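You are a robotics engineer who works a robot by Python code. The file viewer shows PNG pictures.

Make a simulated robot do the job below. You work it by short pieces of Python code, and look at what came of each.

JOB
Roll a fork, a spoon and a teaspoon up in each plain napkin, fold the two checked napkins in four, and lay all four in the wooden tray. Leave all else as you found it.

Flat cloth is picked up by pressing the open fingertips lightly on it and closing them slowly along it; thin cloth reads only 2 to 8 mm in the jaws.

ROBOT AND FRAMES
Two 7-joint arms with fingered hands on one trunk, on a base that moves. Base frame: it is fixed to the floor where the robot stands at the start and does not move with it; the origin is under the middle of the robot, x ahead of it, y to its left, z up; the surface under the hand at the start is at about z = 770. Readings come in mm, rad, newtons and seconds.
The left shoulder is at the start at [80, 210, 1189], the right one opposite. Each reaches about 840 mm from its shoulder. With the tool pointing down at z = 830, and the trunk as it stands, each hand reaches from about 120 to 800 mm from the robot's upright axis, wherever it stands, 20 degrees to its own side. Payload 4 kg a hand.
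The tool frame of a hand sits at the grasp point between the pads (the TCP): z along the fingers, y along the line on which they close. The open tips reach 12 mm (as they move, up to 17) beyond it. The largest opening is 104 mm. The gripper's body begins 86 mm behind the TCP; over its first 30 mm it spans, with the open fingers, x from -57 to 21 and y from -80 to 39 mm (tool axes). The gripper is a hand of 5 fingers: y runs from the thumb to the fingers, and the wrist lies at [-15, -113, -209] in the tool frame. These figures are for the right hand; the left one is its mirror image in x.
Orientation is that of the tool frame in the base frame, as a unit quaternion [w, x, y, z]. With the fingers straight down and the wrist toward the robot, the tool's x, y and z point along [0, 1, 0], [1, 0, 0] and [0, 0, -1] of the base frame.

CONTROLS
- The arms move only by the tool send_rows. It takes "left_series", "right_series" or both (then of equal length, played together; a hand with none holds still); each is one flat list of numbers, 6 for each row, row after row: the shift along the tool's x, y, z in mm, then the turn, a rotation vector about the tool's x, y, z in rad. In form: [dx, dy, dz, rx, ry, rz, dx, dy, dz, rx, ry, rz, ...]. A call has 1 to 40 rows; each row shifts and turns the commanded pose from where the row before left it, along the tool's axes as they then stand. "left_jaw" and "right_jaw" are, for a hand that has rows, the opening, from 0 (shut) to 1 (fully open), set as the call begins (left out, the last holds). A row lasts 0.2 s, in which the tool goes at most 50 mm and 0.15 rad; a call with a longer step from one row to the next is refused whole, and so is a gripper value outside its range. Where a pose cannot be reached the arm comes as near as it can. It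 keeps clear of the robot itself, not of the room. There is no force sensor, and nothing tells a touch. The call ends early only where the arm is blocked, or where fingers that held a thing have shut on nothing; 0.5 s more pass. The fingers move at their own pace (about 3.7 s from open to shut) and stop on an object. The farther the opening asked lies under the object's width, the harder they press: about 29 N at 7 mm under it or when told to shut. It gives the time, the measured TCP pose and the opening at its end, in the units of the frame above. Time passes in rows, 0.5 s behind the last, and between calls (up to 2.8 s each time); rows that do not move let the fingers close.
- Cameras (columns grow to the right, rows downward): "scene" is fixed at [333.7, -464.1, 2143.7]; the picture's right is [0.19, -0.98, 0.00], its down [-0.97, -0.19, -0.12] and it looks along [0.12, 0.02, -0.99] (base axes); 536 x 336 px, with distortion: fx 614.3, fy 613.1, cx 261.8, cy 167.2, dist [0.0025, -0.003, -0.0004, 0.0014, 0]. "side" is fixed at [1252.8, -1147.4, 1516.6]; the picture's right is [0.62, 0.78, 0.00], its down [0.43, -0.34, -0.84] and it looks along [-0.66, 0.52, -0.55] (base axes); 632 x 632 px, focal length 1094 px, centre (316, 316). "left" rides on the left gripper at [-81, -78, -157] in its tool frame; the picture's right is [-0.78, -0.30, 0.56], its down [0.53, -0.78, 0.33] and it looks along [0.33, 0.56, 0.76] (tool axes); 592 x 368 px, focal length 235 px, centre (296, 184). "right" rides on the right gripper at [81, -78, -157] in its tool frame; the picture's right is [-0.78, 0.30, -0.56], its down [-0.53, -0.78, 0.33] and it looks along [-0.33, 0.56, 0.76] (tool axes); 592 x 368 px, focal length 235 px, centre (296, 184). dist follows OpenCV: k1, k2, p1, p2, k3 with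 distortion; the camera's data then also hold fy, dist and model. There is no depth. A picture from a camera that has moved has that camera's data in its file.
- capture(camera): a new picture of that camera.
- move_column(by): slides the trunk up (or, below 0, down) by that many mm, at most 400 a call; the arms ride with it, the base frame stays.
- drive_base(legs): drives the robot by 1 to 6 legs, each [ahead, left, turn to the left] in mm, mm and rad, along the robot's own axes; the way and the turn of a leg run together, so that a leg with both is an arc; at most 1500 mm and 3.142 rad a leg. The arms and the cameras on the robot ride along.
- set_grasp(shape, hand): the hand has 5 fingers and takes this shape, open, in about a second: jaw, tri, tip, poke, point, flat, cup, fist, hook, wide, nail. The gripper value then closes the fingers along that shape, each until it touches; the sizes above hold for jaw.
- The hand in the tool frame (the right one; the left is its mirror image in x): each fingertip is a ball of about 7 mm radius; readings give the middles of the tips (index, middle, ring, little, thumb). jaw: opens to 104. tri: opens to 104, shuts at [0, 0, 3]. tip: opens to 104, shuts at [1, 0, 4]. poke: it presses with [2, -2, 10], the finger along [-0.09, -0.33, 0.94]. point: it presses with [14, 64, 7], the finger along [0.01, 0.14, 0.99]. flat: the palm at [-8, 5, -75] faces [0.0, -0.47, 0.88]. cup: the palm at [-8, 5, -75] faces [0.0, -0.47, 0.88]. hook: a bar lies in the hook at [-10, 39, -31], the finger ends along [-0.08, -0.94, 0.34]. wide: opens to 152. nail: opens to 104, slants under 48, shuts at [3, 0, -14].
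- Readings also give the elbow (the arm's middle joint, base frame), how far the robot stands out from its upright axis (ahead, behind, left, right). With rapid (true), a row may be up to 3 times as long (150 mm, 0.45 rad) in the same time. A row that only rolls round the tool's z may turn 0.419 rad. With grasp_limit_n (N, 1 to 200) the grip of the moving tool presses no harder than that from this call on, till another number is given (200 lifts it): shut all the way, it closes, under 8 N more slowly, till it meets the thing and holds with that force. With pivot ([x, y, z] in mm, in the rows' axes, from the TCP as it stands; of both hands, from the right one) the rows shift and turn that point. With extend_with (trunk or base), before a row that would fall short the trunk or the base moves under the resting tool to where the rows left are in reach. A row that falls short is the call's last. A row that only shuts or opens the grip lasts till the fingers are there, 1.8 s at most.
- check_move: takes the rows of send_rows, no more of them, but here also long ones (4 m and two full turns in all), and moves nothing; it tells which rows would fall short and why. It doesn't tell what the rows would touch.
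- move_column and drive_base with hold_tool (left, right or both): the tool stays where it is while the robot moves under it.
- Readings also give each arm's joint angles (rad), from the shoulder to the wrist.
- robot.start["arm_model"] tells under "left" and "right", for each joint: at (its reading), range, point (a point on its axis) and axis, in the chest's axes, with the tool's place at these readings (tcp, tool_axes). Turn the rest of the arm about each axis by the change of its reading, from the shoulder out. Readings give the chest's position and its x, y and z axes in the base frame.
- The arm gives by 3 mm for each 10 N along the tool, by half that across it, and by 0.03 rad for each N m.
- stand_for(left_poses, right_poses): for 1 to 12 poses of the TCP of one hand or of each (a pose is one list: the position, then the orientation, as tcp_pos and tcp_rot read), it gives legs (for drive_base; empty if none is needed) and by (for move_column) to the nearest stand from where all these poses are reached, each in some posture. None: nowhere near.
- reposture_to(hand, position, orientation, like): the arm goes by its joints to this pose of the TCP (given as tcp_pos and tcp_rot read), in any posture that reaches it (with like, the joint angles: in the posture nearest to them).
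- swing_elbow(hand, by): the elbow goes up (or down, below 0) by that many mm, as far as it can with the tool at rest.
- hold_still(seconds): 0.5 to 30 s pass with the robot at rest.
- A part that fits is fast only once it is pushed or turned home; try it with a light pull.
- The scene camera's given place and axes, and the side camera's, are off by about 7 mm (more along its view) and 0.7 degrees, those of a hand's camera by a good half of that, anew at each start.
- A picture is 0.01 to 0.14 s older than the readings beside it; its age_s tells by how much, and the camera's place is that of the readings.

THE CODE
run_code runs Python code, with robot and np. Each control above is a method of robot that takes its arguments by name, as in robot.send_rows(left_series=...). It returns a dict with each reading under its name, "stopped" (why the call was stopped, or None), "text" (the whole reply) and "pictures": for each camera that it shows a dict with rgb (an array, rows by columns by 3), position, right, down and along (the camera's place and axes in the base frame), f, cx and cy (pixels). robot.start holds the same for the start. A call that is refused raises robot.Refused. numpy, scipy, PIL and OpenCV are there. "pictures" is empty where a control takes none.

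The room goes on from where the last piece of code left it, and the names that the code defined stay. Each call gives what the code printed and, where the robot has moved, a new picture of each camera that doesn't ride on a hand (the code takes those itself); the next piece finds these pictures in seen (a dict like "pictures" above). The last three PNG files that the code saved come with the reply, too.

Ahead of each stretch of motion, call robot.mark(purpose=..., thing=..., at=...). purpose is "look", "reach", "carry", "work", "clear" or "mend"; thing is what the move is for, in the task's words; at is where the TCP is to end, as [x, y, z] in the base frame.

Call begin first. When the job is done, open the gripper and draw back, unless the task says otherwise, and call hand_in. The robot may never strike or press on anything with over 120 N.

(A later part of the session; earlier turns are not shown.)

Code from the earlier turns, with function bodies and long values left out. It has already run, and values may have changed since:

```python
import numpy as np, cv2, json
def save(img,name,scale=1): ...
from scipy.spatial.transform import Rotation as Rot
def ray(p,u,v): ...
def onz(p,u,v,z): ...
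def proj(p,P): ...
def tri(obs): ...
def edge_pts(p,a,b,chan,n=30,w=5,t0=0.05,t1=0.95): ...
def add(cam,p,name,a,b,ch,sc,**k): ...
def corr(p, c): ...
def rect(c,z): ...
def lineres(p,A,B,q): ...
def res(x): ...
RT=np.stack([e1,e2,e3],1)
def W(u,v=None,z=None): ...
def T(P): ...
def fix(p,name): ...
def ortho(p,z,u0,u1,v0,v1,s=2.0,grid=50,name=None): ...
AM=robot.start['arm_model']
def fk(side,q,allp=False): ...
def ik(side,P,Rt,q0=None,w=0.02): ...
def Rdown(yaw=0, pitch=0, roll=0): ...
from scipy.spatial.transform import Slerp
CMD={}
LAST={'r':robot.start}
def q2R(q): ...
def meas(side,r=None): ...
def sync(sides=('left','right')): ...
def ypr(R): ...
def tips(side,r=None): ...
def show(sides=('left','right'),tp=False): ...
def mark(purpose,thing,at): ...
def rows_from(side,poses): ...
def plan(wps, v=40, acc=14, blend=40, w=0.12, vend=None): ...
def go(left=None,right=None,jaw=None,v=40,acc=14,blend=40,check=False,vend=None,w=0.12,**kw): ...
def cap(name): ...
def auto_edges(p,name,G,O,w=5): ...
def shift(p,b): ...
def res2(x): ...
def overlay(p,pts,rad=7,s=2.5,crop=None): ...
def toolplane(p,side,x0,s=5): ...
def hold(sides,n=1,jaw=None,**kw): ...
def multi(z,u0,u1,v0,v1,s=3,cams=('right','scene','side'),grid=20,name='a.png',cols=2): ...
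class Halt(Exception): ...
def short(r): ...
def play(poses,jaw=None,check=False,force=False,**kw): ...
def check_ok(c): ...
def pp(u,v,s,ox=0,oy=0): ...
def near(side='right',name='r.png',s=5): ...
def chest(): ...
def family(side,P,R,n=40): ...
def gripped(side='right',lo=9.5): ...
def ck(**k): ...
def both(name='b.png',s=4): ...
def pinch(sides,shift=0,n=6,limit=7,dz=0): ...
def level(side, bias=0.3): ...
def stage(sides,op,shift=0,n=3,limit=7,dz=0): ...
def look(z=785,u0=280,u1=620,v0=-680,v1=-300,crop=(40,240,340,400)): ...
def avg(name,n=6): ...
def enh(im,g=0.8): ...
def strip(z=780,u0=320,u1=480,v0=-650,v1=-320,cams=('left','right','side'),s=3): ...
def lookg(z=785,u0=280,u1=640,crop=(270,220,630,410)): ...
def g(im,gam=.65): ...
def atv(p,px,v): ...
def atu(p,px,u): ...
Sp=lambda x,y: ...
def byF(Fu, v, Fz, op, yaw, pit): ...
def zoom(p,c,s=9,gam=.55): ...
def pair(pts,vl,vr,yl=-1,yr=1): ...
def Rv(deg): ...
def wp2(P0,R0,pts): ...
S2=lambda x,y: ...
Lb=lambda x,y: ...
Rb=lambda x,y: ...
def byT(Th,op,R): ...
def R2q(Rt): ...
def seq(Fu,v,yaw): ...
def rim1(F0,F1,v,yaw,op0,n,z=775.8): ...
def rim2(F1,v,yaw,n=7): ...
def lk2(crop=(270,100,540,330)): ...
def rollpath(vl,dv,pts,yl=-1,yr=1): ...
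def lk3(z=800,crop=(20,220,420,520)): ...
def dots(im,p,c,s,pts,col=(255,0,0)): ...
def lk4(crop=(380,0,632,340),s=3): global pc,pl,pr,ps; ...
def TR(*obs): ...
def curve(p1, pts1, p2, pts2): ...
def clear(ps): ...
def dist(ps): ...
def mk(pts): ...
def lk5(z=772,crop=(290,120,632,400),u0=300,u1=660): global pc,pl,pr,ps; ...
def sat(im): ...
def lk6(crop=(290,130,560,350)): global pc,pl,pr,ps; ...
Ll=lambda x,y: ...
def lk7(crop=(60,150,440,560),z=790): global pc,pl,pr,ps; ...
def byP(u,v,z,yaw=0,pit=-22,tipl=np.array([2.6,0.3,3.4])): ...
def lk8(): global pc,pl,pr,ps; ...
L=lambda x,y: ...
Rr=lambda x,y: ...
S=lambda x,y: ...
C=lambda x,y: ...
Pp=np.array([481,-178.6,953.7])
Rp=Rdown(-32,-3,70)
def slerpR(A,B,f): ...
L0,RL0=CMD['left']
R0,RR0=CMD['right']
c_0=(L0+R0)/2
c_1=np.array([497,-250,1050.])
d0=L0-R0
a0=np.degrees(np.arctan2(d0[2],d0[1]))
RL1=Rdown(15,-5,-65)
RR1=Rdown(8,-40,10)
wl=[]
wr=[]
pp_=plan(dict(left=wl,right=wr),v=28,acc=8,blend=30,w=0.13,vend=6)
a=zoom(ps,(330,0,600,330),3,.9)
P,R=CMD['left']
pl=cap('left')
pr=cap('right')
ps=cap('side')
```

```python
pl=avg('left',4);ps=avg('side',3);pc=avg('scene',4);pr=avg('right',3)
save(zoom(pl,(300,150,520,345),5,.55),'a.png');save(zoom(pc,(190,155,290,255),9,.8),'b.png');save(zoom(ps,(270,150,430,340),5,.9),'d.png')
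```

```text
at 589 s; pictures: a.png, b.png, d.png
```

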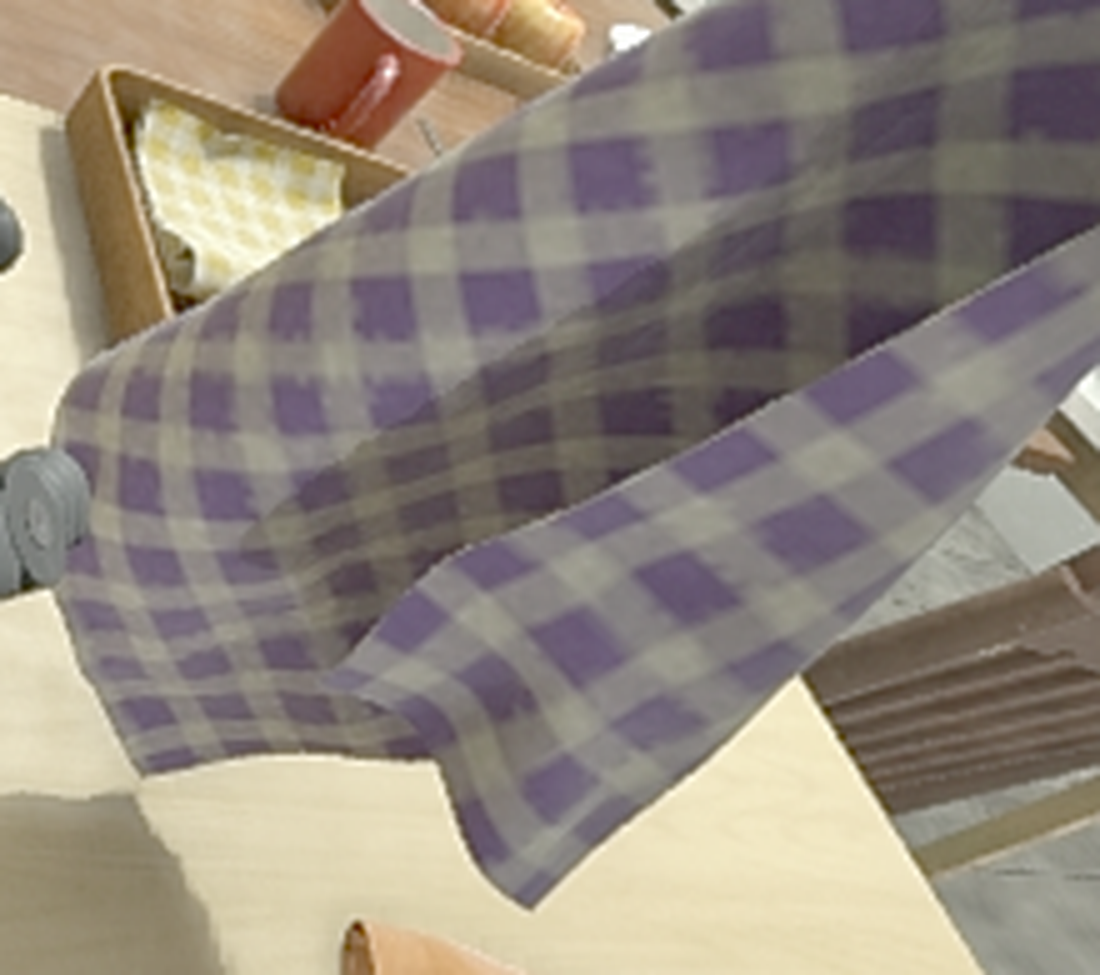

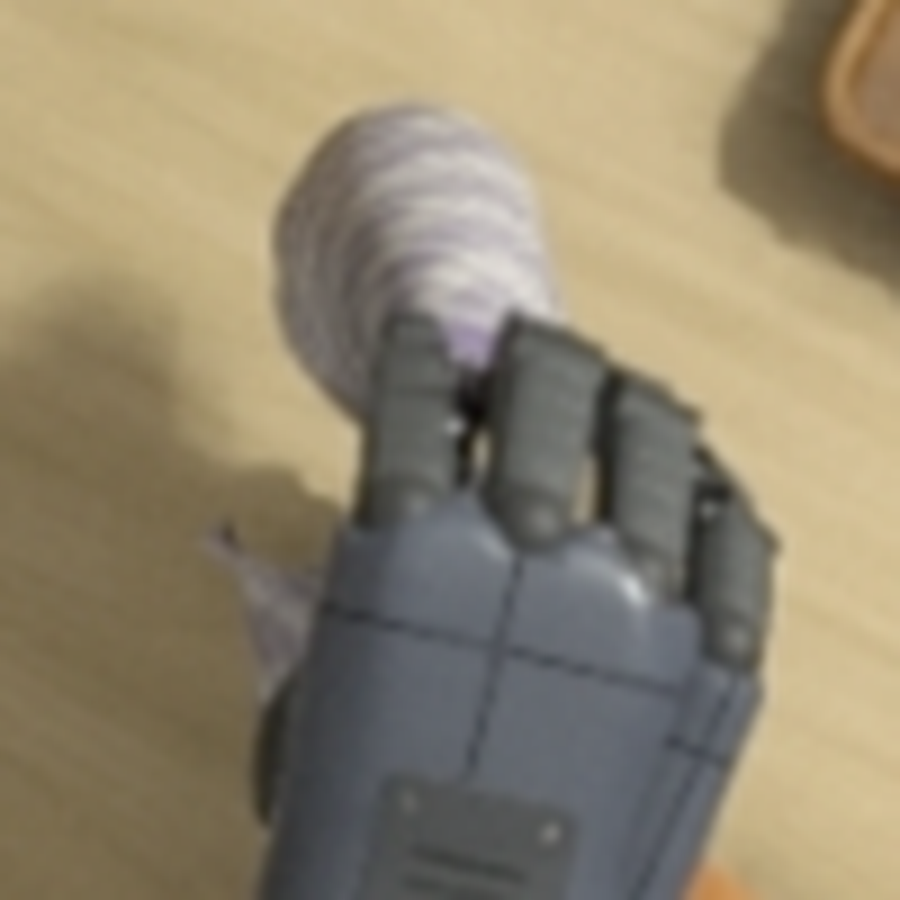

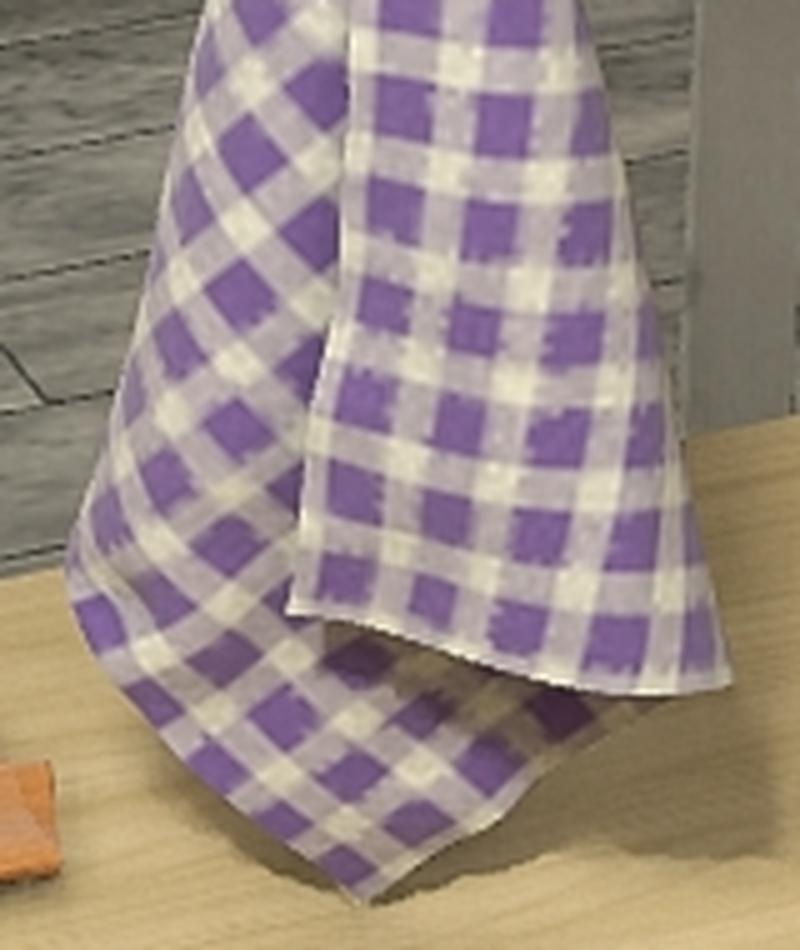

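```python
L=lambda x,y:pp(x,y,5,300,150);C=lambda x,y:pp(x,y,9,190,155);S=lambda x,y:pp(x,y,5,270,150)
c0,e=TR((pl,L(325,682)),(pc,C(210,538)));print(c0,e,np.linalg.norm(c0-meas('right')[0]))
print('lobe',TR((pl,L(530,908)),(ps,S(66,572))),'tip',TR((pl,L(143,775)),(ps,S(365,903))))
print('E2 corner',TR((ps,S(287,612)),(pc,C(560,330))))
from scipy.optimize import least_squares
# check centres: (i along E1 from the corner, j across)
obs={(0,0):(352,678),(1,0):(410,617),(2,0):(493,565),(3,0):(600,518),(4,0):(722,458),(0,1):(428,728),(1,1):(495,690),(2,1):(577,645),(3,1):(685,585),(4,1):(810,525),(0,2):(478,822),(1,2):(556,790),(2,2):(655,722)}
ks=list(obs);o=np.array(pl['position']);D=np.array([ray(pl,*L(*obs[k]))[1] for k in ks]);D/=np.linalg.norm(D,axis=1)[:,None]
def res(t):
    X=o+D*t[:,None];r=[]
    for a,ka in enumerate(ks):
        for b,kb in enumerate(ks):
            d=np.subtract(kb,ka)
            if tuple(d) in((1,0),(0,1)): r.append(np.linalg.norm(X[a]-X[b])-(23.0 if not(ka[0]==0 and d[0]==1) and not (ka[1]==0 and d[1]==1) else 21))
            if tuple(d) in((1,1),(1,-1)): r.append(.5*(np.linalg.norm(X[a]-X[b])-31.5))
    r.append(t[0]-np.linalg.norm(W(c0)-o));return r
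t0=np.linalg.norm(W(c0)-o)
s=least_squares(res,np.array([t0-14*k[0]+8*k[1] for k in ks]));print(np.abs(s.fun).max())
for k,t,d in zip(ks,s.x,D): print(k,T(o+d*t).round(0))
```

```text
[ 459.4 -258.5  901.9] [0.8, 0.8] 239.88589709258943
lobe (array([ 433.5, -355.2,  850.5]), [0.7, 0.7]) tip (array([ 490.5, -299.7,  774. ]), [0.5, 0.5])
E2 corner (array([ 533.3, -320.4,  886.1]), [16.3, 16.3])
2.7380186475454646
(0, 0) [ 458. -263.  906.]
(1, 0) [ 462. -263.  926.]
(2, 0) [ 461. -265.  949.]
(3, 0) [ 459. -268.  972.]
(4, 0) [ 458. -273.  995.]
(0, 1) [ 450. -282.  905.]
(1, 1) [ 449. -281.  925.]
(2, 1) [ 448. -281.  947.]
(3, 1) [ 450. -287.  970.]
(4, 1) [ 449. -292.  993.]
(0, 2) [ 434. -294.  898.]
(1, 2) [ 433. -294.  920.]
(2, 2) [ 437. -301.  942.]
at 589 s; pictures: none, as the robot has not moved
```

```python
print(TR((pl,L(55,430)),(ps,S(732,685))))
Pp=np.array([454.5,-273,913]);Rp=Rdown(-17,0,-70);print(Rp.round(2))
mark('reach','purple checked napkin',Pp)
wp=[(Pp-80*Rp[:,2],Rdown(-10,0,-70)),(Pp-38*Rp[:,2],Rp)]
print(ck(left=wp+[(Pp,Rp)],v=25,acc=10,vend=5))
go(left=wp,v=25,acc=10,vend=8,blend=20,jaw={'left':25})
show(['left'],True)
pl=avg('left',3);ps=cap('side');pc=avg('scene',3)
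save(zoom(pl,(210,130,460,340),4,.6),'b.png');save(zoom(pc,(160,150,280,260),8,.8),'a.png')
```

```text
(array([ 550.2, -233.2,  854.6]), [1.0, 1.0])
[[ 0.1   0.96 -0.27]
 [ 0.33 -0.29 -0.9 ]
 [-0.94  0.   -0.34]]
(10, ['every row is in reach'])
t 591.2 stopped None chest [  23. -320. 1190.]
  left [ 464.  -239.3  927.5] [-17.3  -0.1 -70.4] err [-1.  -0.4  1.5] [-0.3 -0.1 -0.4] open 24.2 q [ 0.97  0.29 -0.84  1.6   1.46 -1.38  0.08]
    tool tips [[-6.6, 20.7, 3.8], [10.9, 20.1, 3.4], [27.3, 20.5, -0.4], [42.8, 22.5, -13.1], [-0.4, -20.3, 3.1]]
    tips [[482.0, -251.0, 932.5], [483.3, -244.8, 916.1], [486.4, -236.3, 902.0], [493.5, -220.5, 891.6], [443.7, -236.1, 926.8]]
at 591 s; pictures: scene, side, b.png, a.png
```

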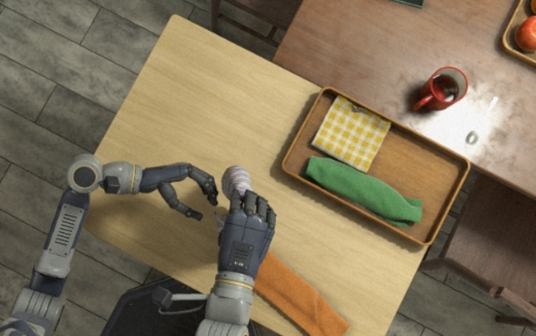

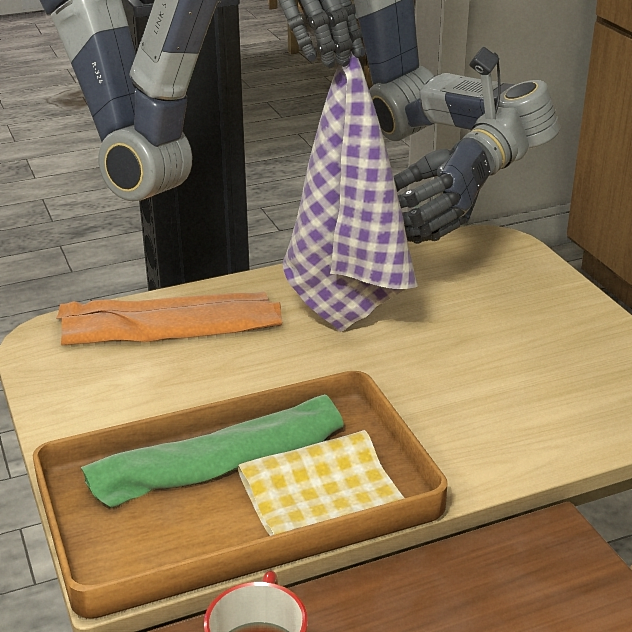

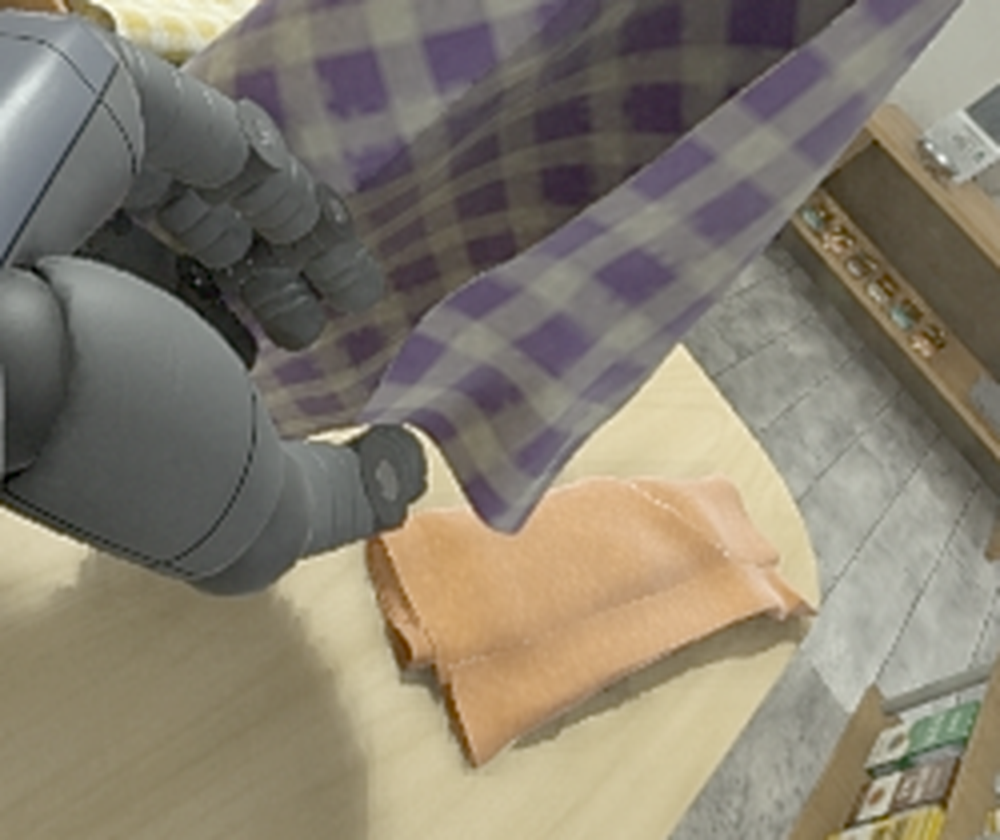

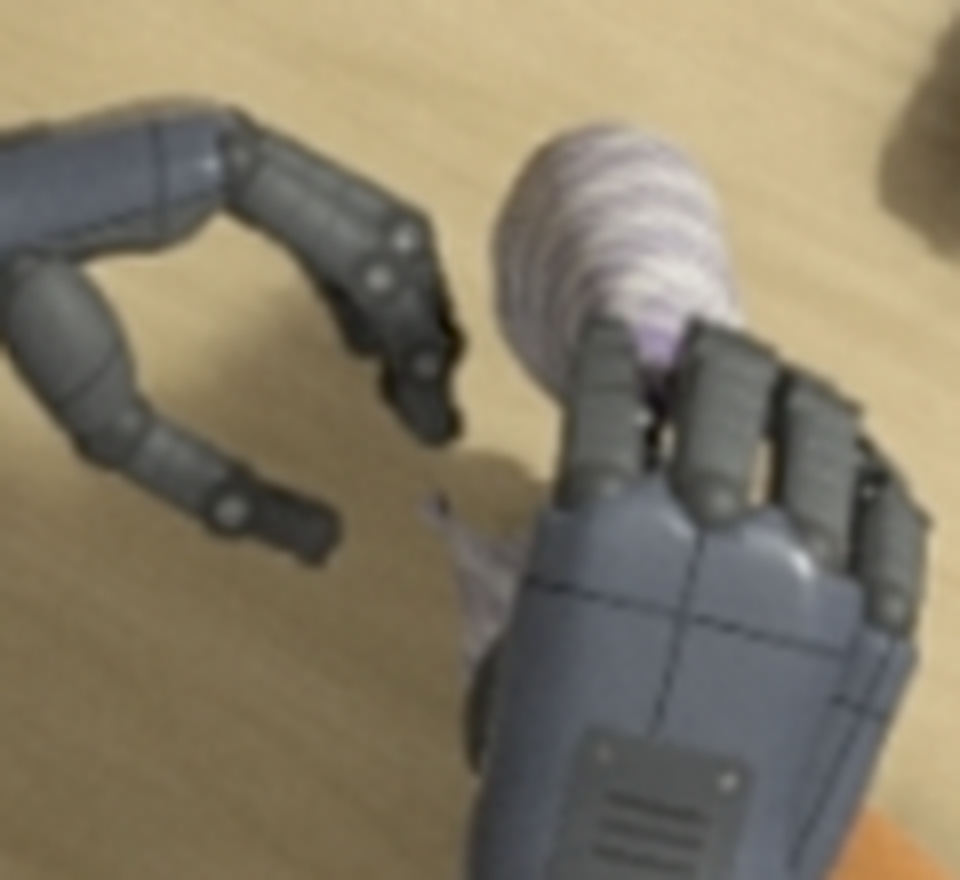

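```python
go(left=[(Pp-3*Rp[:,2]+np.array([0,0,-1]),Rp)],v=12,acc=8,vend=5)
pl=cap('left');a=zoom(pl,(210,130,410,340),4,.6)
hold(['left'],1,jaw={'left':0},grasp_limit_n=9)
show(['left'],True)
pl=cap('left');pr=cap('right');ps=cap('side');pc=cap('scene')
save(np.hstack([a,zoom(pl,(210,130,410,340),4,.6)]),'b.png');save(zoom(pc,(160,150,280,260),8,.8),'a.png')
```

```text
t 594.1 stopped None chest [  23. -320. 1190.]
  left [ 454.5 -270.7  915.4] [-17.2  -0.2 -70.3] err [-0.9 -0.4  2.4] [-0.2 -0.2 -0.3] open 0.0 q [ 0.95  0.21 -0.87  1.64  1.4  -1.34  0.07]
    tool tips [[-7.0, 6.2, 4.8], [10.2, 2.6, 4.8], [28.8, 0.1, 0.8], [43.3, 1.6, -10.7], [0.4, -7.1, 4.9]]
    tips [[458.3, -279.1, 920.4], [456.7, -272.5, 904.2], [457.3, -262.2, 888.0], [463.4, -247.6, 878.3], [446.4, -272.9, 913.3]]
at 596 s; pictures: scene, side, b.png, a.png
```

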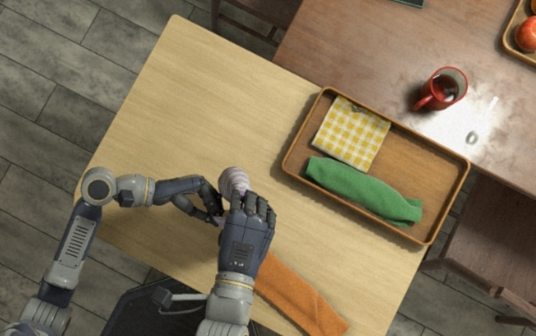

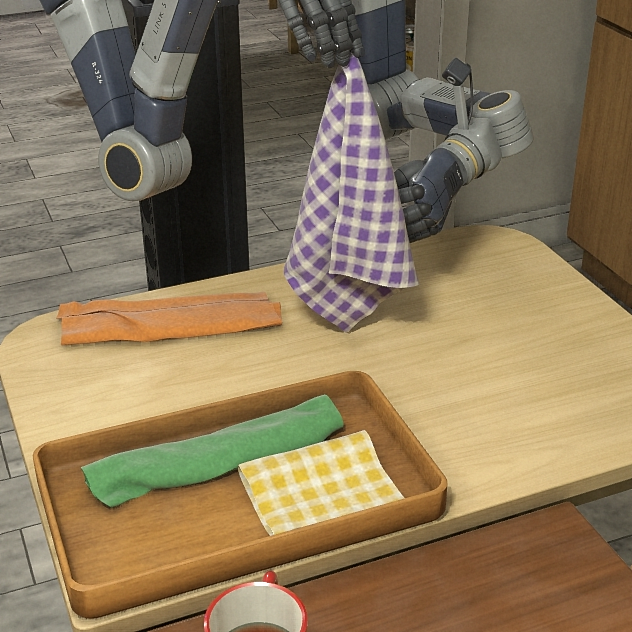

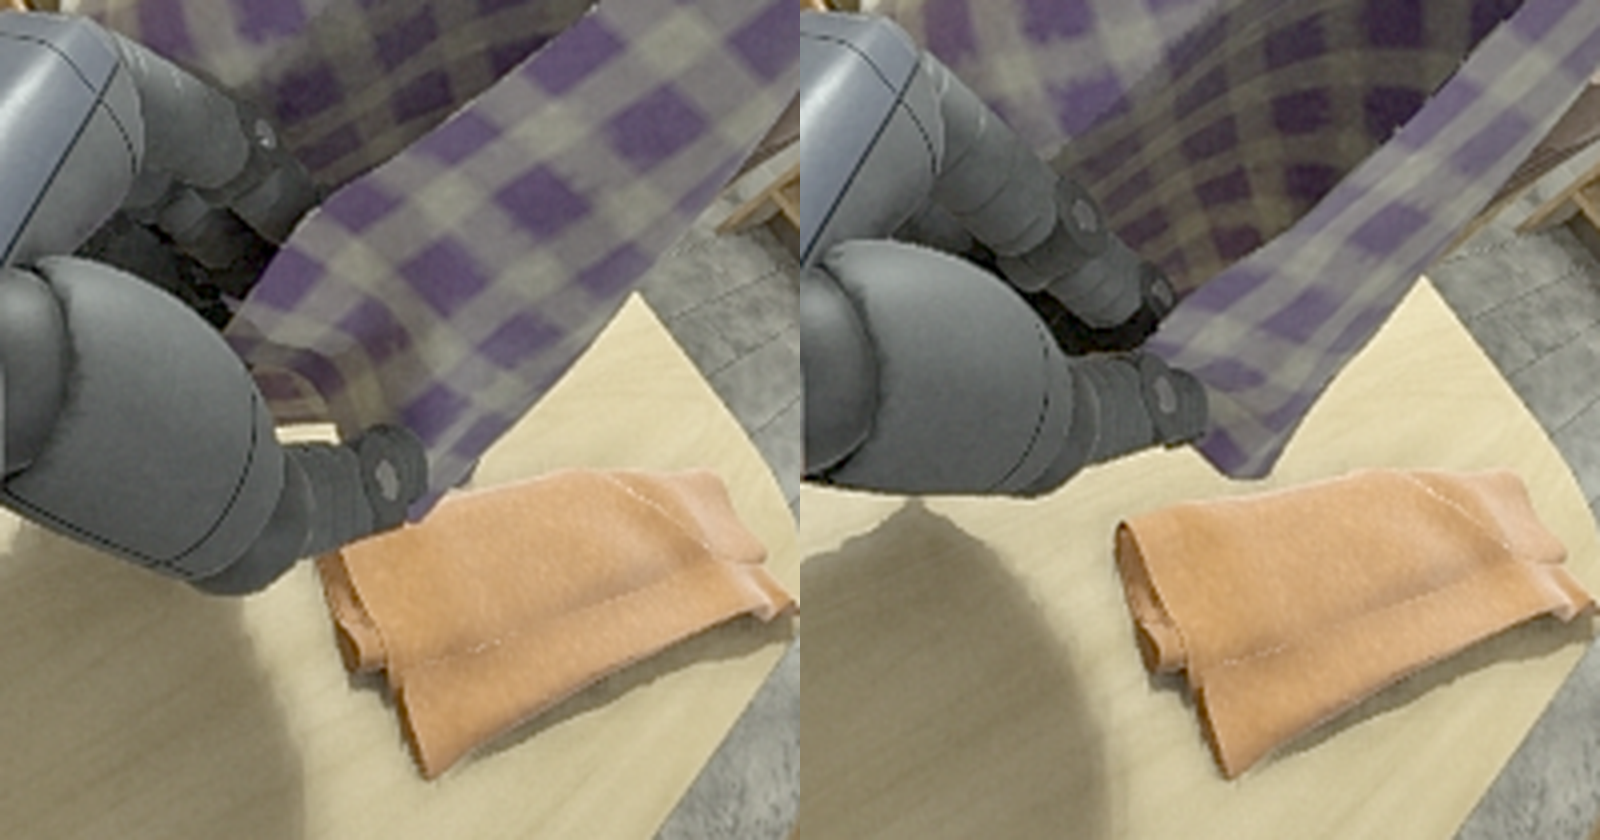

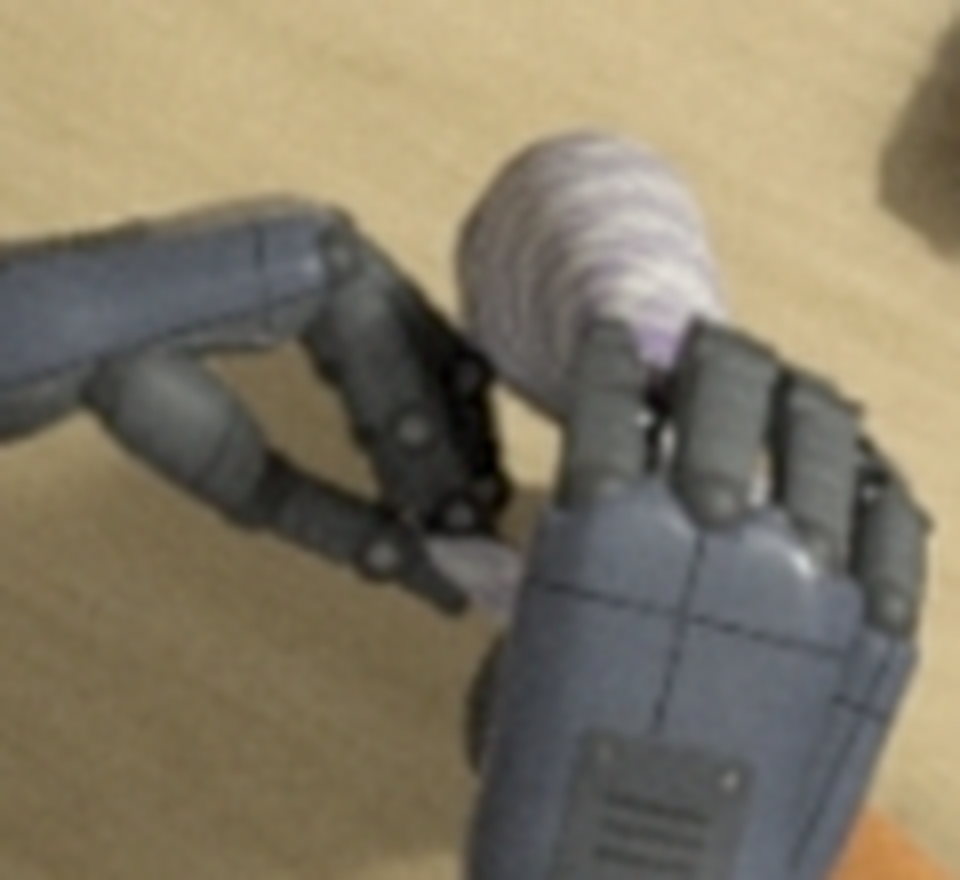

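```python
def spread(v0,yl,pl_,rl=-10):
    ds=[(-60,165,-145),(-125,195,-25),(-215,98,0),(-238,0,0)];cs=[(470,-270,1050),(445,-250,1065),(420,(v0-250)/2,1060),(413,v0,1045)]
    RL=[Rdown(-8,-10,-48),Rdown(5,-20,-22),Rdown(yl*.8,pl_,rl),Rdown(yl,pl_,rl)];RR=[Rdown(18,-36,10),Rdown(38,-30,10),Rdown(66,-25,8),Rdown(88,-22,6)]
    return [(np.array(c)+np.array(d)/2,R) for c,d,R in zip(cs,ds,RL)],[(np.array(c)-np.array(d)/2,R) for c,d,R in zip(cs,ds,RR)]
def lay(pts,rl=-10):
    return [((294,v,z),Rdown(yl,p,rl)) for v,z,yl,p,pr_ in pts],[((532,v,z),Rdown(90,pr_,6)) for v,z,yl,p,pr_ in pts]
for v0 in(-300,-270):
  for yl,p in [(0,-15),(15,-15),(30,-10),(45,-10),(15,-25)]:
    a,b=spread(v0,yl,p)
    a2,b2=lay([(v0+68,1004,yl,p,-20),(v0+185,895,yl+10,p,-15),(v0+130,875,yl+10,p,-20),(v0+45,795,yl+10,p,-25)])
    k=dict(v=45,acc=20,w=0.14,blend=20)
    n,t=ck(left=a+a2,right=b+b2,**k);pp_=plan(dict(left=a+a2,right=b+b2),**k)
    print(v0,yl,p,n,clear(pp_).min(),dist(pp_).max(),[x[:230] for x in t])
```

```text
-300 0 -15 24 177.0 238.0 ["left hand would fall short: row 8, 9, 10, 11, 12, 13, 14 (row 8: the arm would meet the robot's body; short by 20.0 mm and 0.122 rad; another posture of the arm reaches the last pose; with extend_with the robot looks for a place f"]
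-300 15 -15 24 177.0 238.0 ["left hand would fall short: row 8, 9, 10, 11, 12, 13, 14 (row 8: the arm would meet the robot's body; short by 20.0 mm and 0.122 rad; another posture of the arm reaches the last pose; with extend_with the robot looks for a place f"]
-300 30 -10 24 166.0 238.0 ["left hand would fall short: row 8, 9, 10, 11, 12, 13, 14 (row 8: the arm would meet the robot's body; short by 20.0 mm and 0.122 rad; another posture of the arm reaches the last pose; with extend_with the robot looks for a place f"]
-300 45 -10 26 141.0 238.0 ["left hand would fall short: row 8, 9, 10, 11, 12, 13, 14, 15, 16 (row 8: the arm would meet the robot's body; short by 15.0 mm and 0.087 rad; another posture of the arm reaches the last pose; with extend_with the robot looks for a"]
-300 15 -25 24 177.0 238.0 ["left hand would fall short: row 8, 9, 10, 11, 12, 13, 14 (row 8: the arm would meet the robot's body; short by 20.0 mm and 0.122 rad; another posture of the arm reaches the last pose; with extend_with the robot looks for a place f"]
-270 0 -15 24 177.0 238.0 ["left hand would fall short: row 8, 9, 10, 11, 12, 13, 14 (row 8: the arm would meet the robot's body; short by 21.0 mm and 0.122 rad; another posture of the arm reaches the last pose; with extend_with the robot looks for a place f"]
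-270 15 -15 24 177.0 238.0 ["left hand would fall short: row 8, 9, 10, 11, 12, 13, 14 (row 8: the arm would meet the robot's body; short by 21.0 mm and 0.122 rad; another posture of the arm reaches the last pose; with extend_with the robot looks for a place f"]
-270 30 -10 24 166.0 238.0 ["left hand would fall short: row 8, 9, 10, 11, 12, 13, 14 (row 8: the arm would meet the robot's body; short by 21.0 mm and 0.122 rad; another posture of the arm reaches the last pose; with extend_with the robot looks for a place f"]
-270 45 -10 26 140.0 238.0 ["left hand would fall short: row 8, 9, 10, 11, 12, 13, 14, 15, 16 (row 8: the arm would meet the robot's body; short by 17.0 mm and 0.105 rad; another posture of the arm reaches the last pose; with extend_with the robot looks for a"]
-270 15 -25 24 177.0 238.0 ["left hand would fall short: row 8, 9, 10, 11, 12, 13, 14 (row 8: the arm would meet the robot's body; short by 21.0 mm and 0.122 rad; another posture of the arm reaches the last pose; with extend_with the robot looks for a place f"]
at 597 s; pictures: scene, side
```

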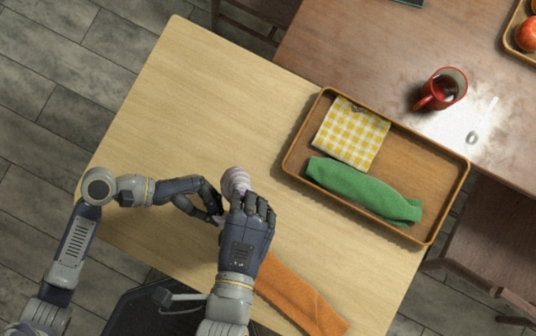

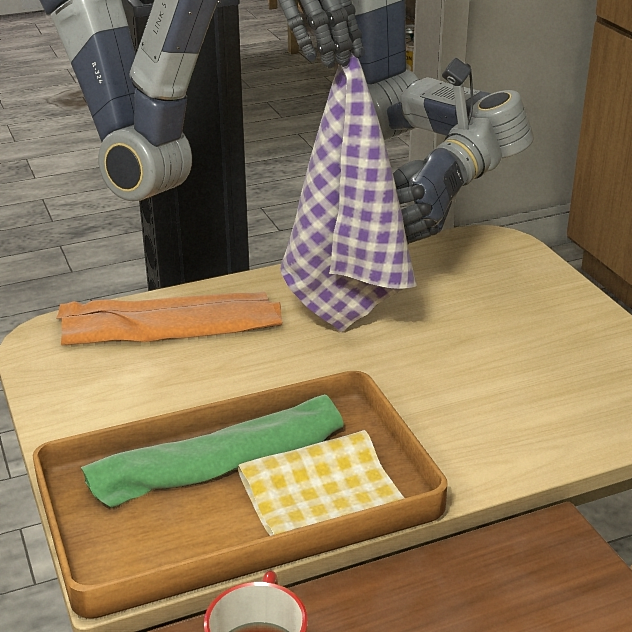

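```python
def spread(v0,yl,pl_,rl=-10,z=1040):
    ds=[(-90,140,-155),(-170,155,-40),(-228,60,0),(-238,0,0)];cs=[(495,-300,1045),(510,-310,1065),(490,(v0-320)/2,1060),(413,v0,z)]
    RL=[Rdown(-5,-10,-48),Rdown(8,-20,-22),Rdown(yl*.8,pl_,rl),Rdown(yl,pl_,rl)];RR=[Rdown(22,-36,10),Rdown(48,-30,10),Rdown(74,-25,8),Rdown(88,-22,6)]
    return [(np.array(c)+np.array(d)/2,R) for c,d,R in zip(cs,ds,RL)],[(np.array(c)-np.array(d)/2,R) for c,d,R in zip(cs,ds,RR)]
for v0 in(-325,-300):
  for yl,p,rl in [(0,-15,-10),(15,-15,0),(30,-10,0),(45,-10,0),(20,-10,10),(0,-5,10),(-15,-15,10)]:
    a,b=spread(v0,yl,p,rl)
    a2,b2=lay([(v0+68,1004,yl,p,-20),(v0+185,895,yl+10,p,-15),(v0+130,875,yl+10,p,-20),(v0+45,795,yl+10,p,-25)],rl)
    k=dict(v=45,acc=20,w=0.14,blend=20)
    n,t=ck(left=a+a2,right=b+b2,**k);pp_=plan(dict(left=a+a2,right=b+b2),**k)
    print(v0,yl,p,rl,n,clear(pp_).min(),dist(pp_).max(),[x[:150] for x in t])
print([ (i+1,P.round(0).tolist()) for i,(P,R) in enumerate(pp_['left'])])
```

```text
-325 0 -15 -10 23 177.0 238.0 ["left hand would fall short: row 13, 14, 15, 16, 17, 18 (row 13: the arm would meet the robot's body; short by 14.0 mm and 0.0 rad; another posture of "]
-325 15 -15 0 23 174.0 238.0 ["left hand would fall short: row 13, 14 (row 13: the arm would meet the robot's body; short by 25.0 mm and 0.017 rad; another posture of the arm reache"]
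-325 30 -10 0 24 154.0 238.0 ["left hand would fall short: row 14, 15, 18, 19, 20, 21, 22, 23, 24 (row 14: the arm would meet the robot's body; short by 7.0 mm and 0.0 rad; another "]
-325 45 -10 0 25 120.0 238.0 ['left hand would fall short: row 16, 17, 18, 19, 20, 21, 22, 23, 24, 25 (row 16: joint 1, 6 at its end (1 is at the shoulder); short by 14.0 mm and 0.0']
-325 20 -10 10 25 156.0 238.0 ["left hand would fall short: row 15, 18, 19, 20, 21, 22, 23, 24, 25 (row 15: the arm would meet the robot's body; short by 9.0 mm and 0.0 rad; another "]
-325 0 -5 10 25 157.0 238.0 ["left hand would fall short: row 15, 16 (row 15: the arm would meet the robot's body; short by 13.0 mm and 0.0 rad; another posture of the arm reaches "]
-325 -15 -15 10 24 169.0 238.0 ["left hand would fall short: row 14, 15, 17, 18, 19 (row 14: the arm would meet the robot's body; short by 28.0 mm and 0.017 rad; another posture of th"]
-300 0 -15 -10 23 177.0 238.0 ["left hand would fall short: row 13, 14, 15, 16, 17, 18 (row 13: the arm would meet the robot's body; short by 14.0 mm and 0.0 rad; another posture of "]
-300 15 -15 0 23 174.0 238.0 ["left hand would fall short: row 13, 14, 17, 18 (row 13: the arm would meet the robot's body; short by 25.0 mm and 0.017 rad; another posture of the ar"]
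-300 30 -10 0 24 154.0 238.0 ["left hand would fall short: row 14, 15, 18, 19, 20, 21, 22, 23, 24 (row 14: the arm would meet the robot's body; short by 8.0 mm and 0.017 rad; anothe"]
-300 45 -10 0 25 120.0 238.0 ['left hand would fall short: row 16, 17, 18, 19, 20, 21, 22, 23, 24, 25 (row 16: joint 1, 6 at its end (1 is at the shoulder); short by 11.0 mm and 0.0']
-300 20 -10 10 25 157.0 238.0 ["left hand would fall short: row 15, 18, 19, 20, 21, 22, 23, 24, 25 (row 15: the arm would meet the robot's body; short by 9.0 mm and 0.0 rad; another "]
-300 0 -5 10 24 157.0 238.0 ["left hand would fall short: row 15, 18, 19 (row 15: the arm would meet the robot's body; short by 30.0 mm and 0.0 rad; another posture of the arm reac"]
-300 -15 -15 10 24 169.0 238.0 ["left hand would fall short: row 14, 16, 17, 18, 19 (row 14: the arm would meet the robot's body; short by 28.0 mm and 0.017 rad; another posture of th"]
[(1, [455.0, -265.0, 920.0]), (2, [453.0, -255.0, 934.0]), (3, [452.0, -243.0, 949.0]), (4, [449.0, -234.0, 965.0]), (5, [445.0, -231.0, 983.0]), (6, [439.0, -231.0, 1001.0]), (7, [433.0, -232.0, 1019.0]), (8, [427.0, -234.0, 1036.0]), (9, [417.0, -240.0, 1046.0]), (10, [406.0, -251.0, 1051.0]), (11, [394.0, -263.0, 1055.0]), (12, [381.0, -274.0, 1057.0]), (13, [354.0, -285.0, 1055.0]), (14, [312.0, -296.0, 1044.0]), (15, [294.0, -274.0, 1026.0]), (16, [294.0, -235.0, 1005.0]), (17, [294.0, -202.0, 976.0]), (18, [294.0, -169.0, 946.0]), (19, [294.0, -137.0, 915.0]), (20, [294.0, -140.0, 886.0]), (21, [294.0, -179.0, 866.0]), (22, [294.0, -212.0, 836.0]), (23, [294.0, -241.0, 809.0]), (24, [294.0, -255.0, 795.0])]
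at 597 s; pictures: scene, side
```

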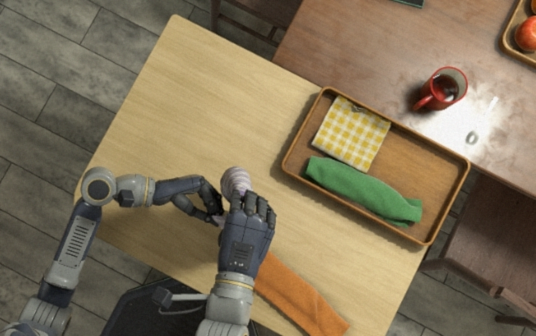

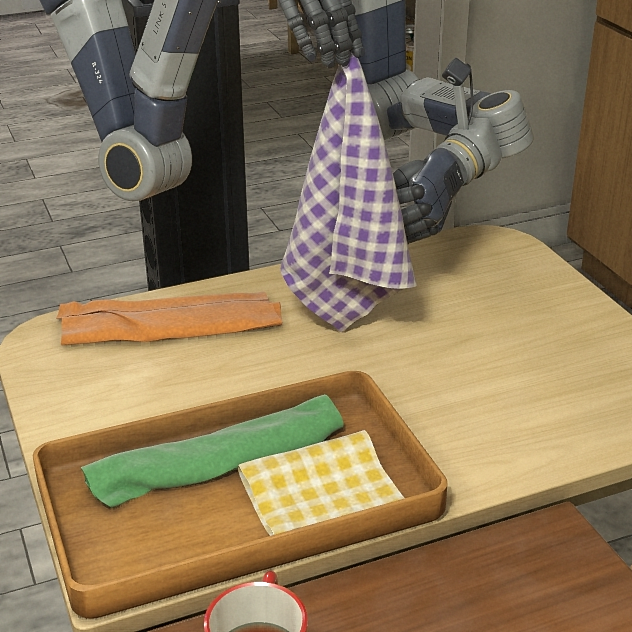

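```python
def pose7(P,R): return [float(x) for x in W(P)]+[float(x) for x in R2q(RT@R)]
for yl,p,yr in [(15,-15,75),(30,-15,75),(45,-15,75),(30,-15,90),(45,-25,65),(60,-20,65)]:
    pts=[(-300,1035),(-232,1004),(-170,945),(-115,895),(-170,875),(-255,795)]
    lp=[pose7((294,v,z),Rdown(yl,p,0)) for v,z in pts];rp=[pose7((532,v,z),Rdown(yr,-20,0)) for v,z in pts]
    r=robot.stand_for(left_poses=lp,right_poses=rp);print(yl,p,yr,r['text'][:300].replace('\n',' | '))
print(LAST['r']['trunk travel left (down, up)'],LAST['r']['robot x, y, heading']);print(AM['left']['range'])
```

```text
15 -15 75 legs: [[0.0, 0.0, 0.262]] | by: 100.0
30 -15 75 legs: [[75.0, 0.0, 0.0]] | by: 100.0
45 -15 75 legs: [[75.0, 0.0, 0.0]] | by: 100.0
30 -15 90 legs: [[75.0, 75.0, 0.0]] | by: 100.0
45 -25 65 legs: [[75.0, 0.0, 0.0]] | by: 100.0
60 -20 65 legs: [[-75.0, -75.0, 0.0], [0.0, 0.0, 0.262]] | by: -200.0
[-564.0, 276.0] [-68.8, -313.9, -0.275]
[[-1.8675, 1.8675], [-1.15192, 2.16421], [-2.56563, 2.56563], [0.03491, 2.56563], [-2.86234, 2.86234], [-2.00713, 2.00713], [-3.00197, 3.00197]]
at 597 s; pictures: scene, side
```

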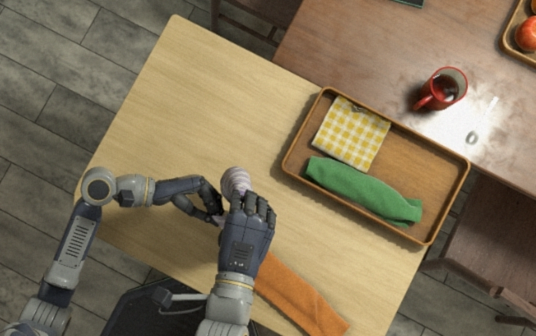

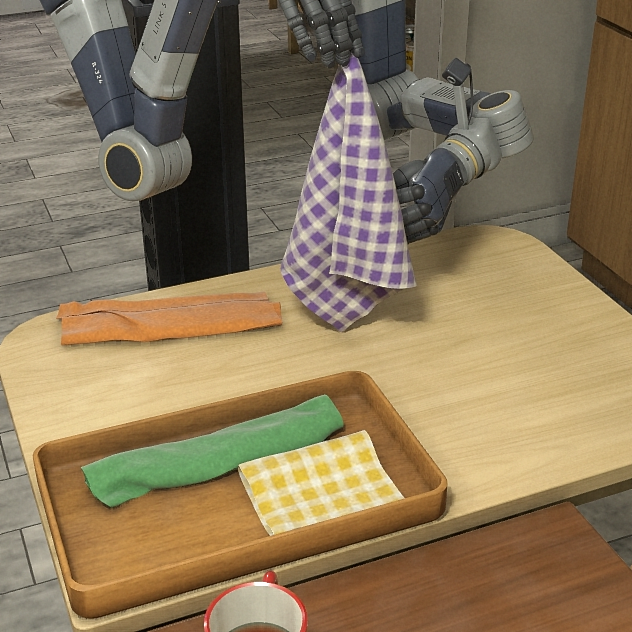

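```python
def sh(ws,du,dv=0,dz=0): return [(np.array(P,float)+[du,dv,dz],R) for P,R in ws]
def lay(pts,rl=-10,yr=75):
    return [((294,v,z),Rdown(yl,p,rl)) for v,z,yl,p,pr_ in pts],[((532,v,z),Rdown(yr,pr_,6)) for v,z,yl,p,pr_ in pts]
v0=-305
for du,dz in [(40,0),(70,0),(100,0),(0,-100),(0,-150),(40,-100)]:
  for yl,p,rl in [(10,-15,0),(25,-15,0),(40,-15,0)]:
    a,b=spread(v0,yl,p,rl);a[-1]=sh(a[-1:],du,0,dz)[0];b[-1]=sh([(b[-1][0],Rdown(75,-22,6))],du,0,dz)[0]
    a2,b2=lay([(v0+68,1004,yl,p,-20),(v0+185,895,yl+10,p,-20),(v0+130,875,yl+10,p,-20),(v0+45,795,yl+10,p,-25)],rl)
    k=dict(v=45,acc=20,w=0.14,blend=20)
    n,t=ck(left=a+sh(a2,du,0,dz),right=b+sh(b2,du,0,dz),**k)
    print(du,dz,yl,n,[x[:135] for x in t])
```

```text
40 0 10 23 ["left hand would fall short: row 16, 17, 18 (row 16: the arm would meet the robot's body; short by 20.0 mm and 0.017 rad; another postur"]
40 0 25 23 ['left hand would fall short: row 17, 18, 19 (row 17: joint 1, 6 at its end (1 is at the shoulder); short by 23.0 mm and 0.017 rad; anoth']
40 0 40 24 ['left hand would fall short: row 18, 19, 20, 21, 22, 23, 24 (row 18: joint 1, 6 at its end (1 is at the shoulder); short by 21.0 mm and ']
70 0 10 22 ['every row is in reach']
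70 0 25 23 ['every row is in reach']
70 0 40 24 ['every row is in reach']
100 0 10 23 ['every row is in reach']
100 0 25 23 ['every row is in reach']
100 0 40 24 ['every row is in reach']
0 -100 10 25 ['every row is in reach']
0 -100 25 25 ['left hand would fall short: row 15, 16, 17, 18, 19, 20, 25 (row 15: joint 1, 6 at its end (1 is at the shoulder); short by 16.0 mm and ']
0 -100 40 26 ['left hand would fall short: row 16, 17, 18, 19, 20, 21, 22, 23, 25, 26 (row 16: joint 1, 6 at its end (1 is at the shoulder); short by ']
0 -150 10 26 ['every row is in reach']
0 -150 25 26 ['left hand would fall short: row 16, 17, 18 (row 16: joint 1, 6 at its end (1 is at the shoulder); short by 27.0 mm and 0.017 rad; anoth']
0 -150 40 27 ['left hand would fall short: row 16, 17, 18, 19, 20, 21, 22, 23, 25, 26, 27 (row 16: joint 1, 6 at its end (1 is at the shoulder); short']
40 -100 10 24 ['every row is in reach']
40 -100 25 25 ['every row is in reach']
40 -100 40 26 ['left hand would fall short: row 18, 19, 20, 21, 24, 25 (row 18: joint 1, 6 at its end (1 is at the shoulder); short by 39.0 mm and 0.0 ']
at 597 s; pictures: scene, side
```

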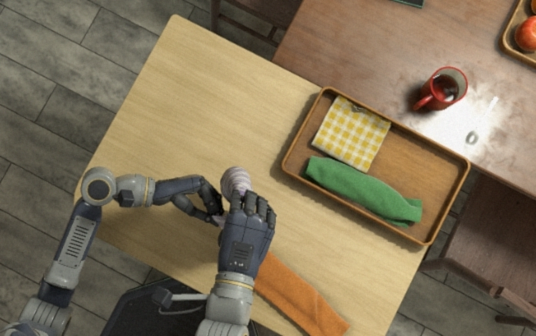

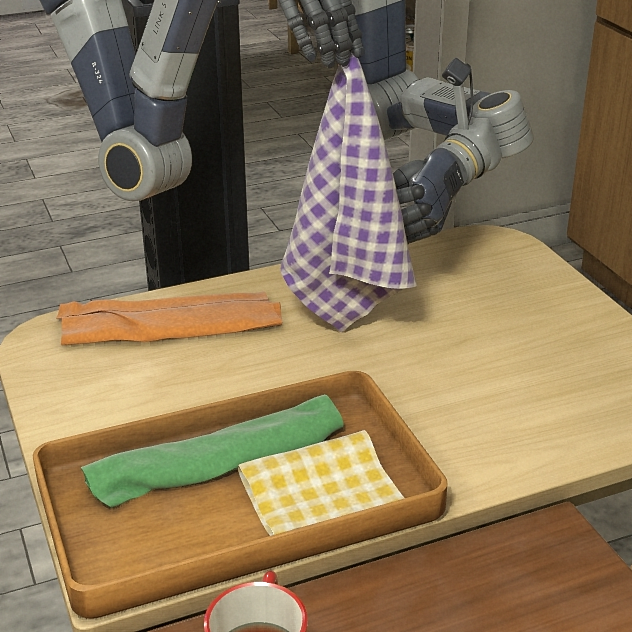

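```python
ds=[(-90,138,-155),(-168,152,-40),(-225,60,0),(-235,0,0)];cs=[(495,-295,1045),(505,-295,1068),(500,-295,1072),(498,-297,1070)]
RL=[Rdown(-3,-10,-48),Rdown(14,-20,-22),Rdown(32,-18,-8),Rdown(45,-16,-4)];RR=[Rdown(22,-36,10),Rdown(46,-30,10),Rdown(68,-25,8),Rdown(78,-22,6)]
a=[(np.array(c)+np.array(d)/2,R) for c,d,R in zip(cs,ds,RL)];b=[(np.array(c)-np.array(d)/2,R) for c,d,R in zip(cs,ds,RR)]
k=dict(v=28,acc=8,w=0.12,blend=30,vend=6);pp_=plan(dict(left=a,right=b),**k);print(clear(pp_),dist(pp_));print(ck(left=a,right=b,**k))
mark('carry','purple checked napkin',a[-1][0])
go(left=a,right=b,grasp_limit_n=12,**k)
show();lk4((200,0,520,360))
```

```text
[174. 178. 177. 178. 181. 180. 178. 175. 175. 175. 174. 167. 159. 153. 148. 142. 137. 134. 133.] [225. 221. 218. 218. 219. 219. 218. 217. 218. 220. 222. 223. 224. 226. 229. 232. 233. 234. 235.]
(19, ['every row is in reach'])
t 604.0 stopped None chest [  23. -322. 1189.]
  left [ 379.8 -296.2 1071.5] [ 44.9 -15.9  -4.3] err [-0.7  0.8  1.5] [-0.1  0.1 -0.3] open 0.0 q [-1.54  0.87  0.52  1.89 -1.69 -1.92  0.68]
  right [ 615.1 -297.9 1070.6] [ 77.9 -22.2   5.9] err [-0.4 -0.9  0.6] [-0.1 -0.2 -0.1] open 0.0 q [-0.05  1.14 -0.07  0.98  1.07 -1.66 -0.87]
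at 605 s; pictures: scene, side, b.png, d.png
```

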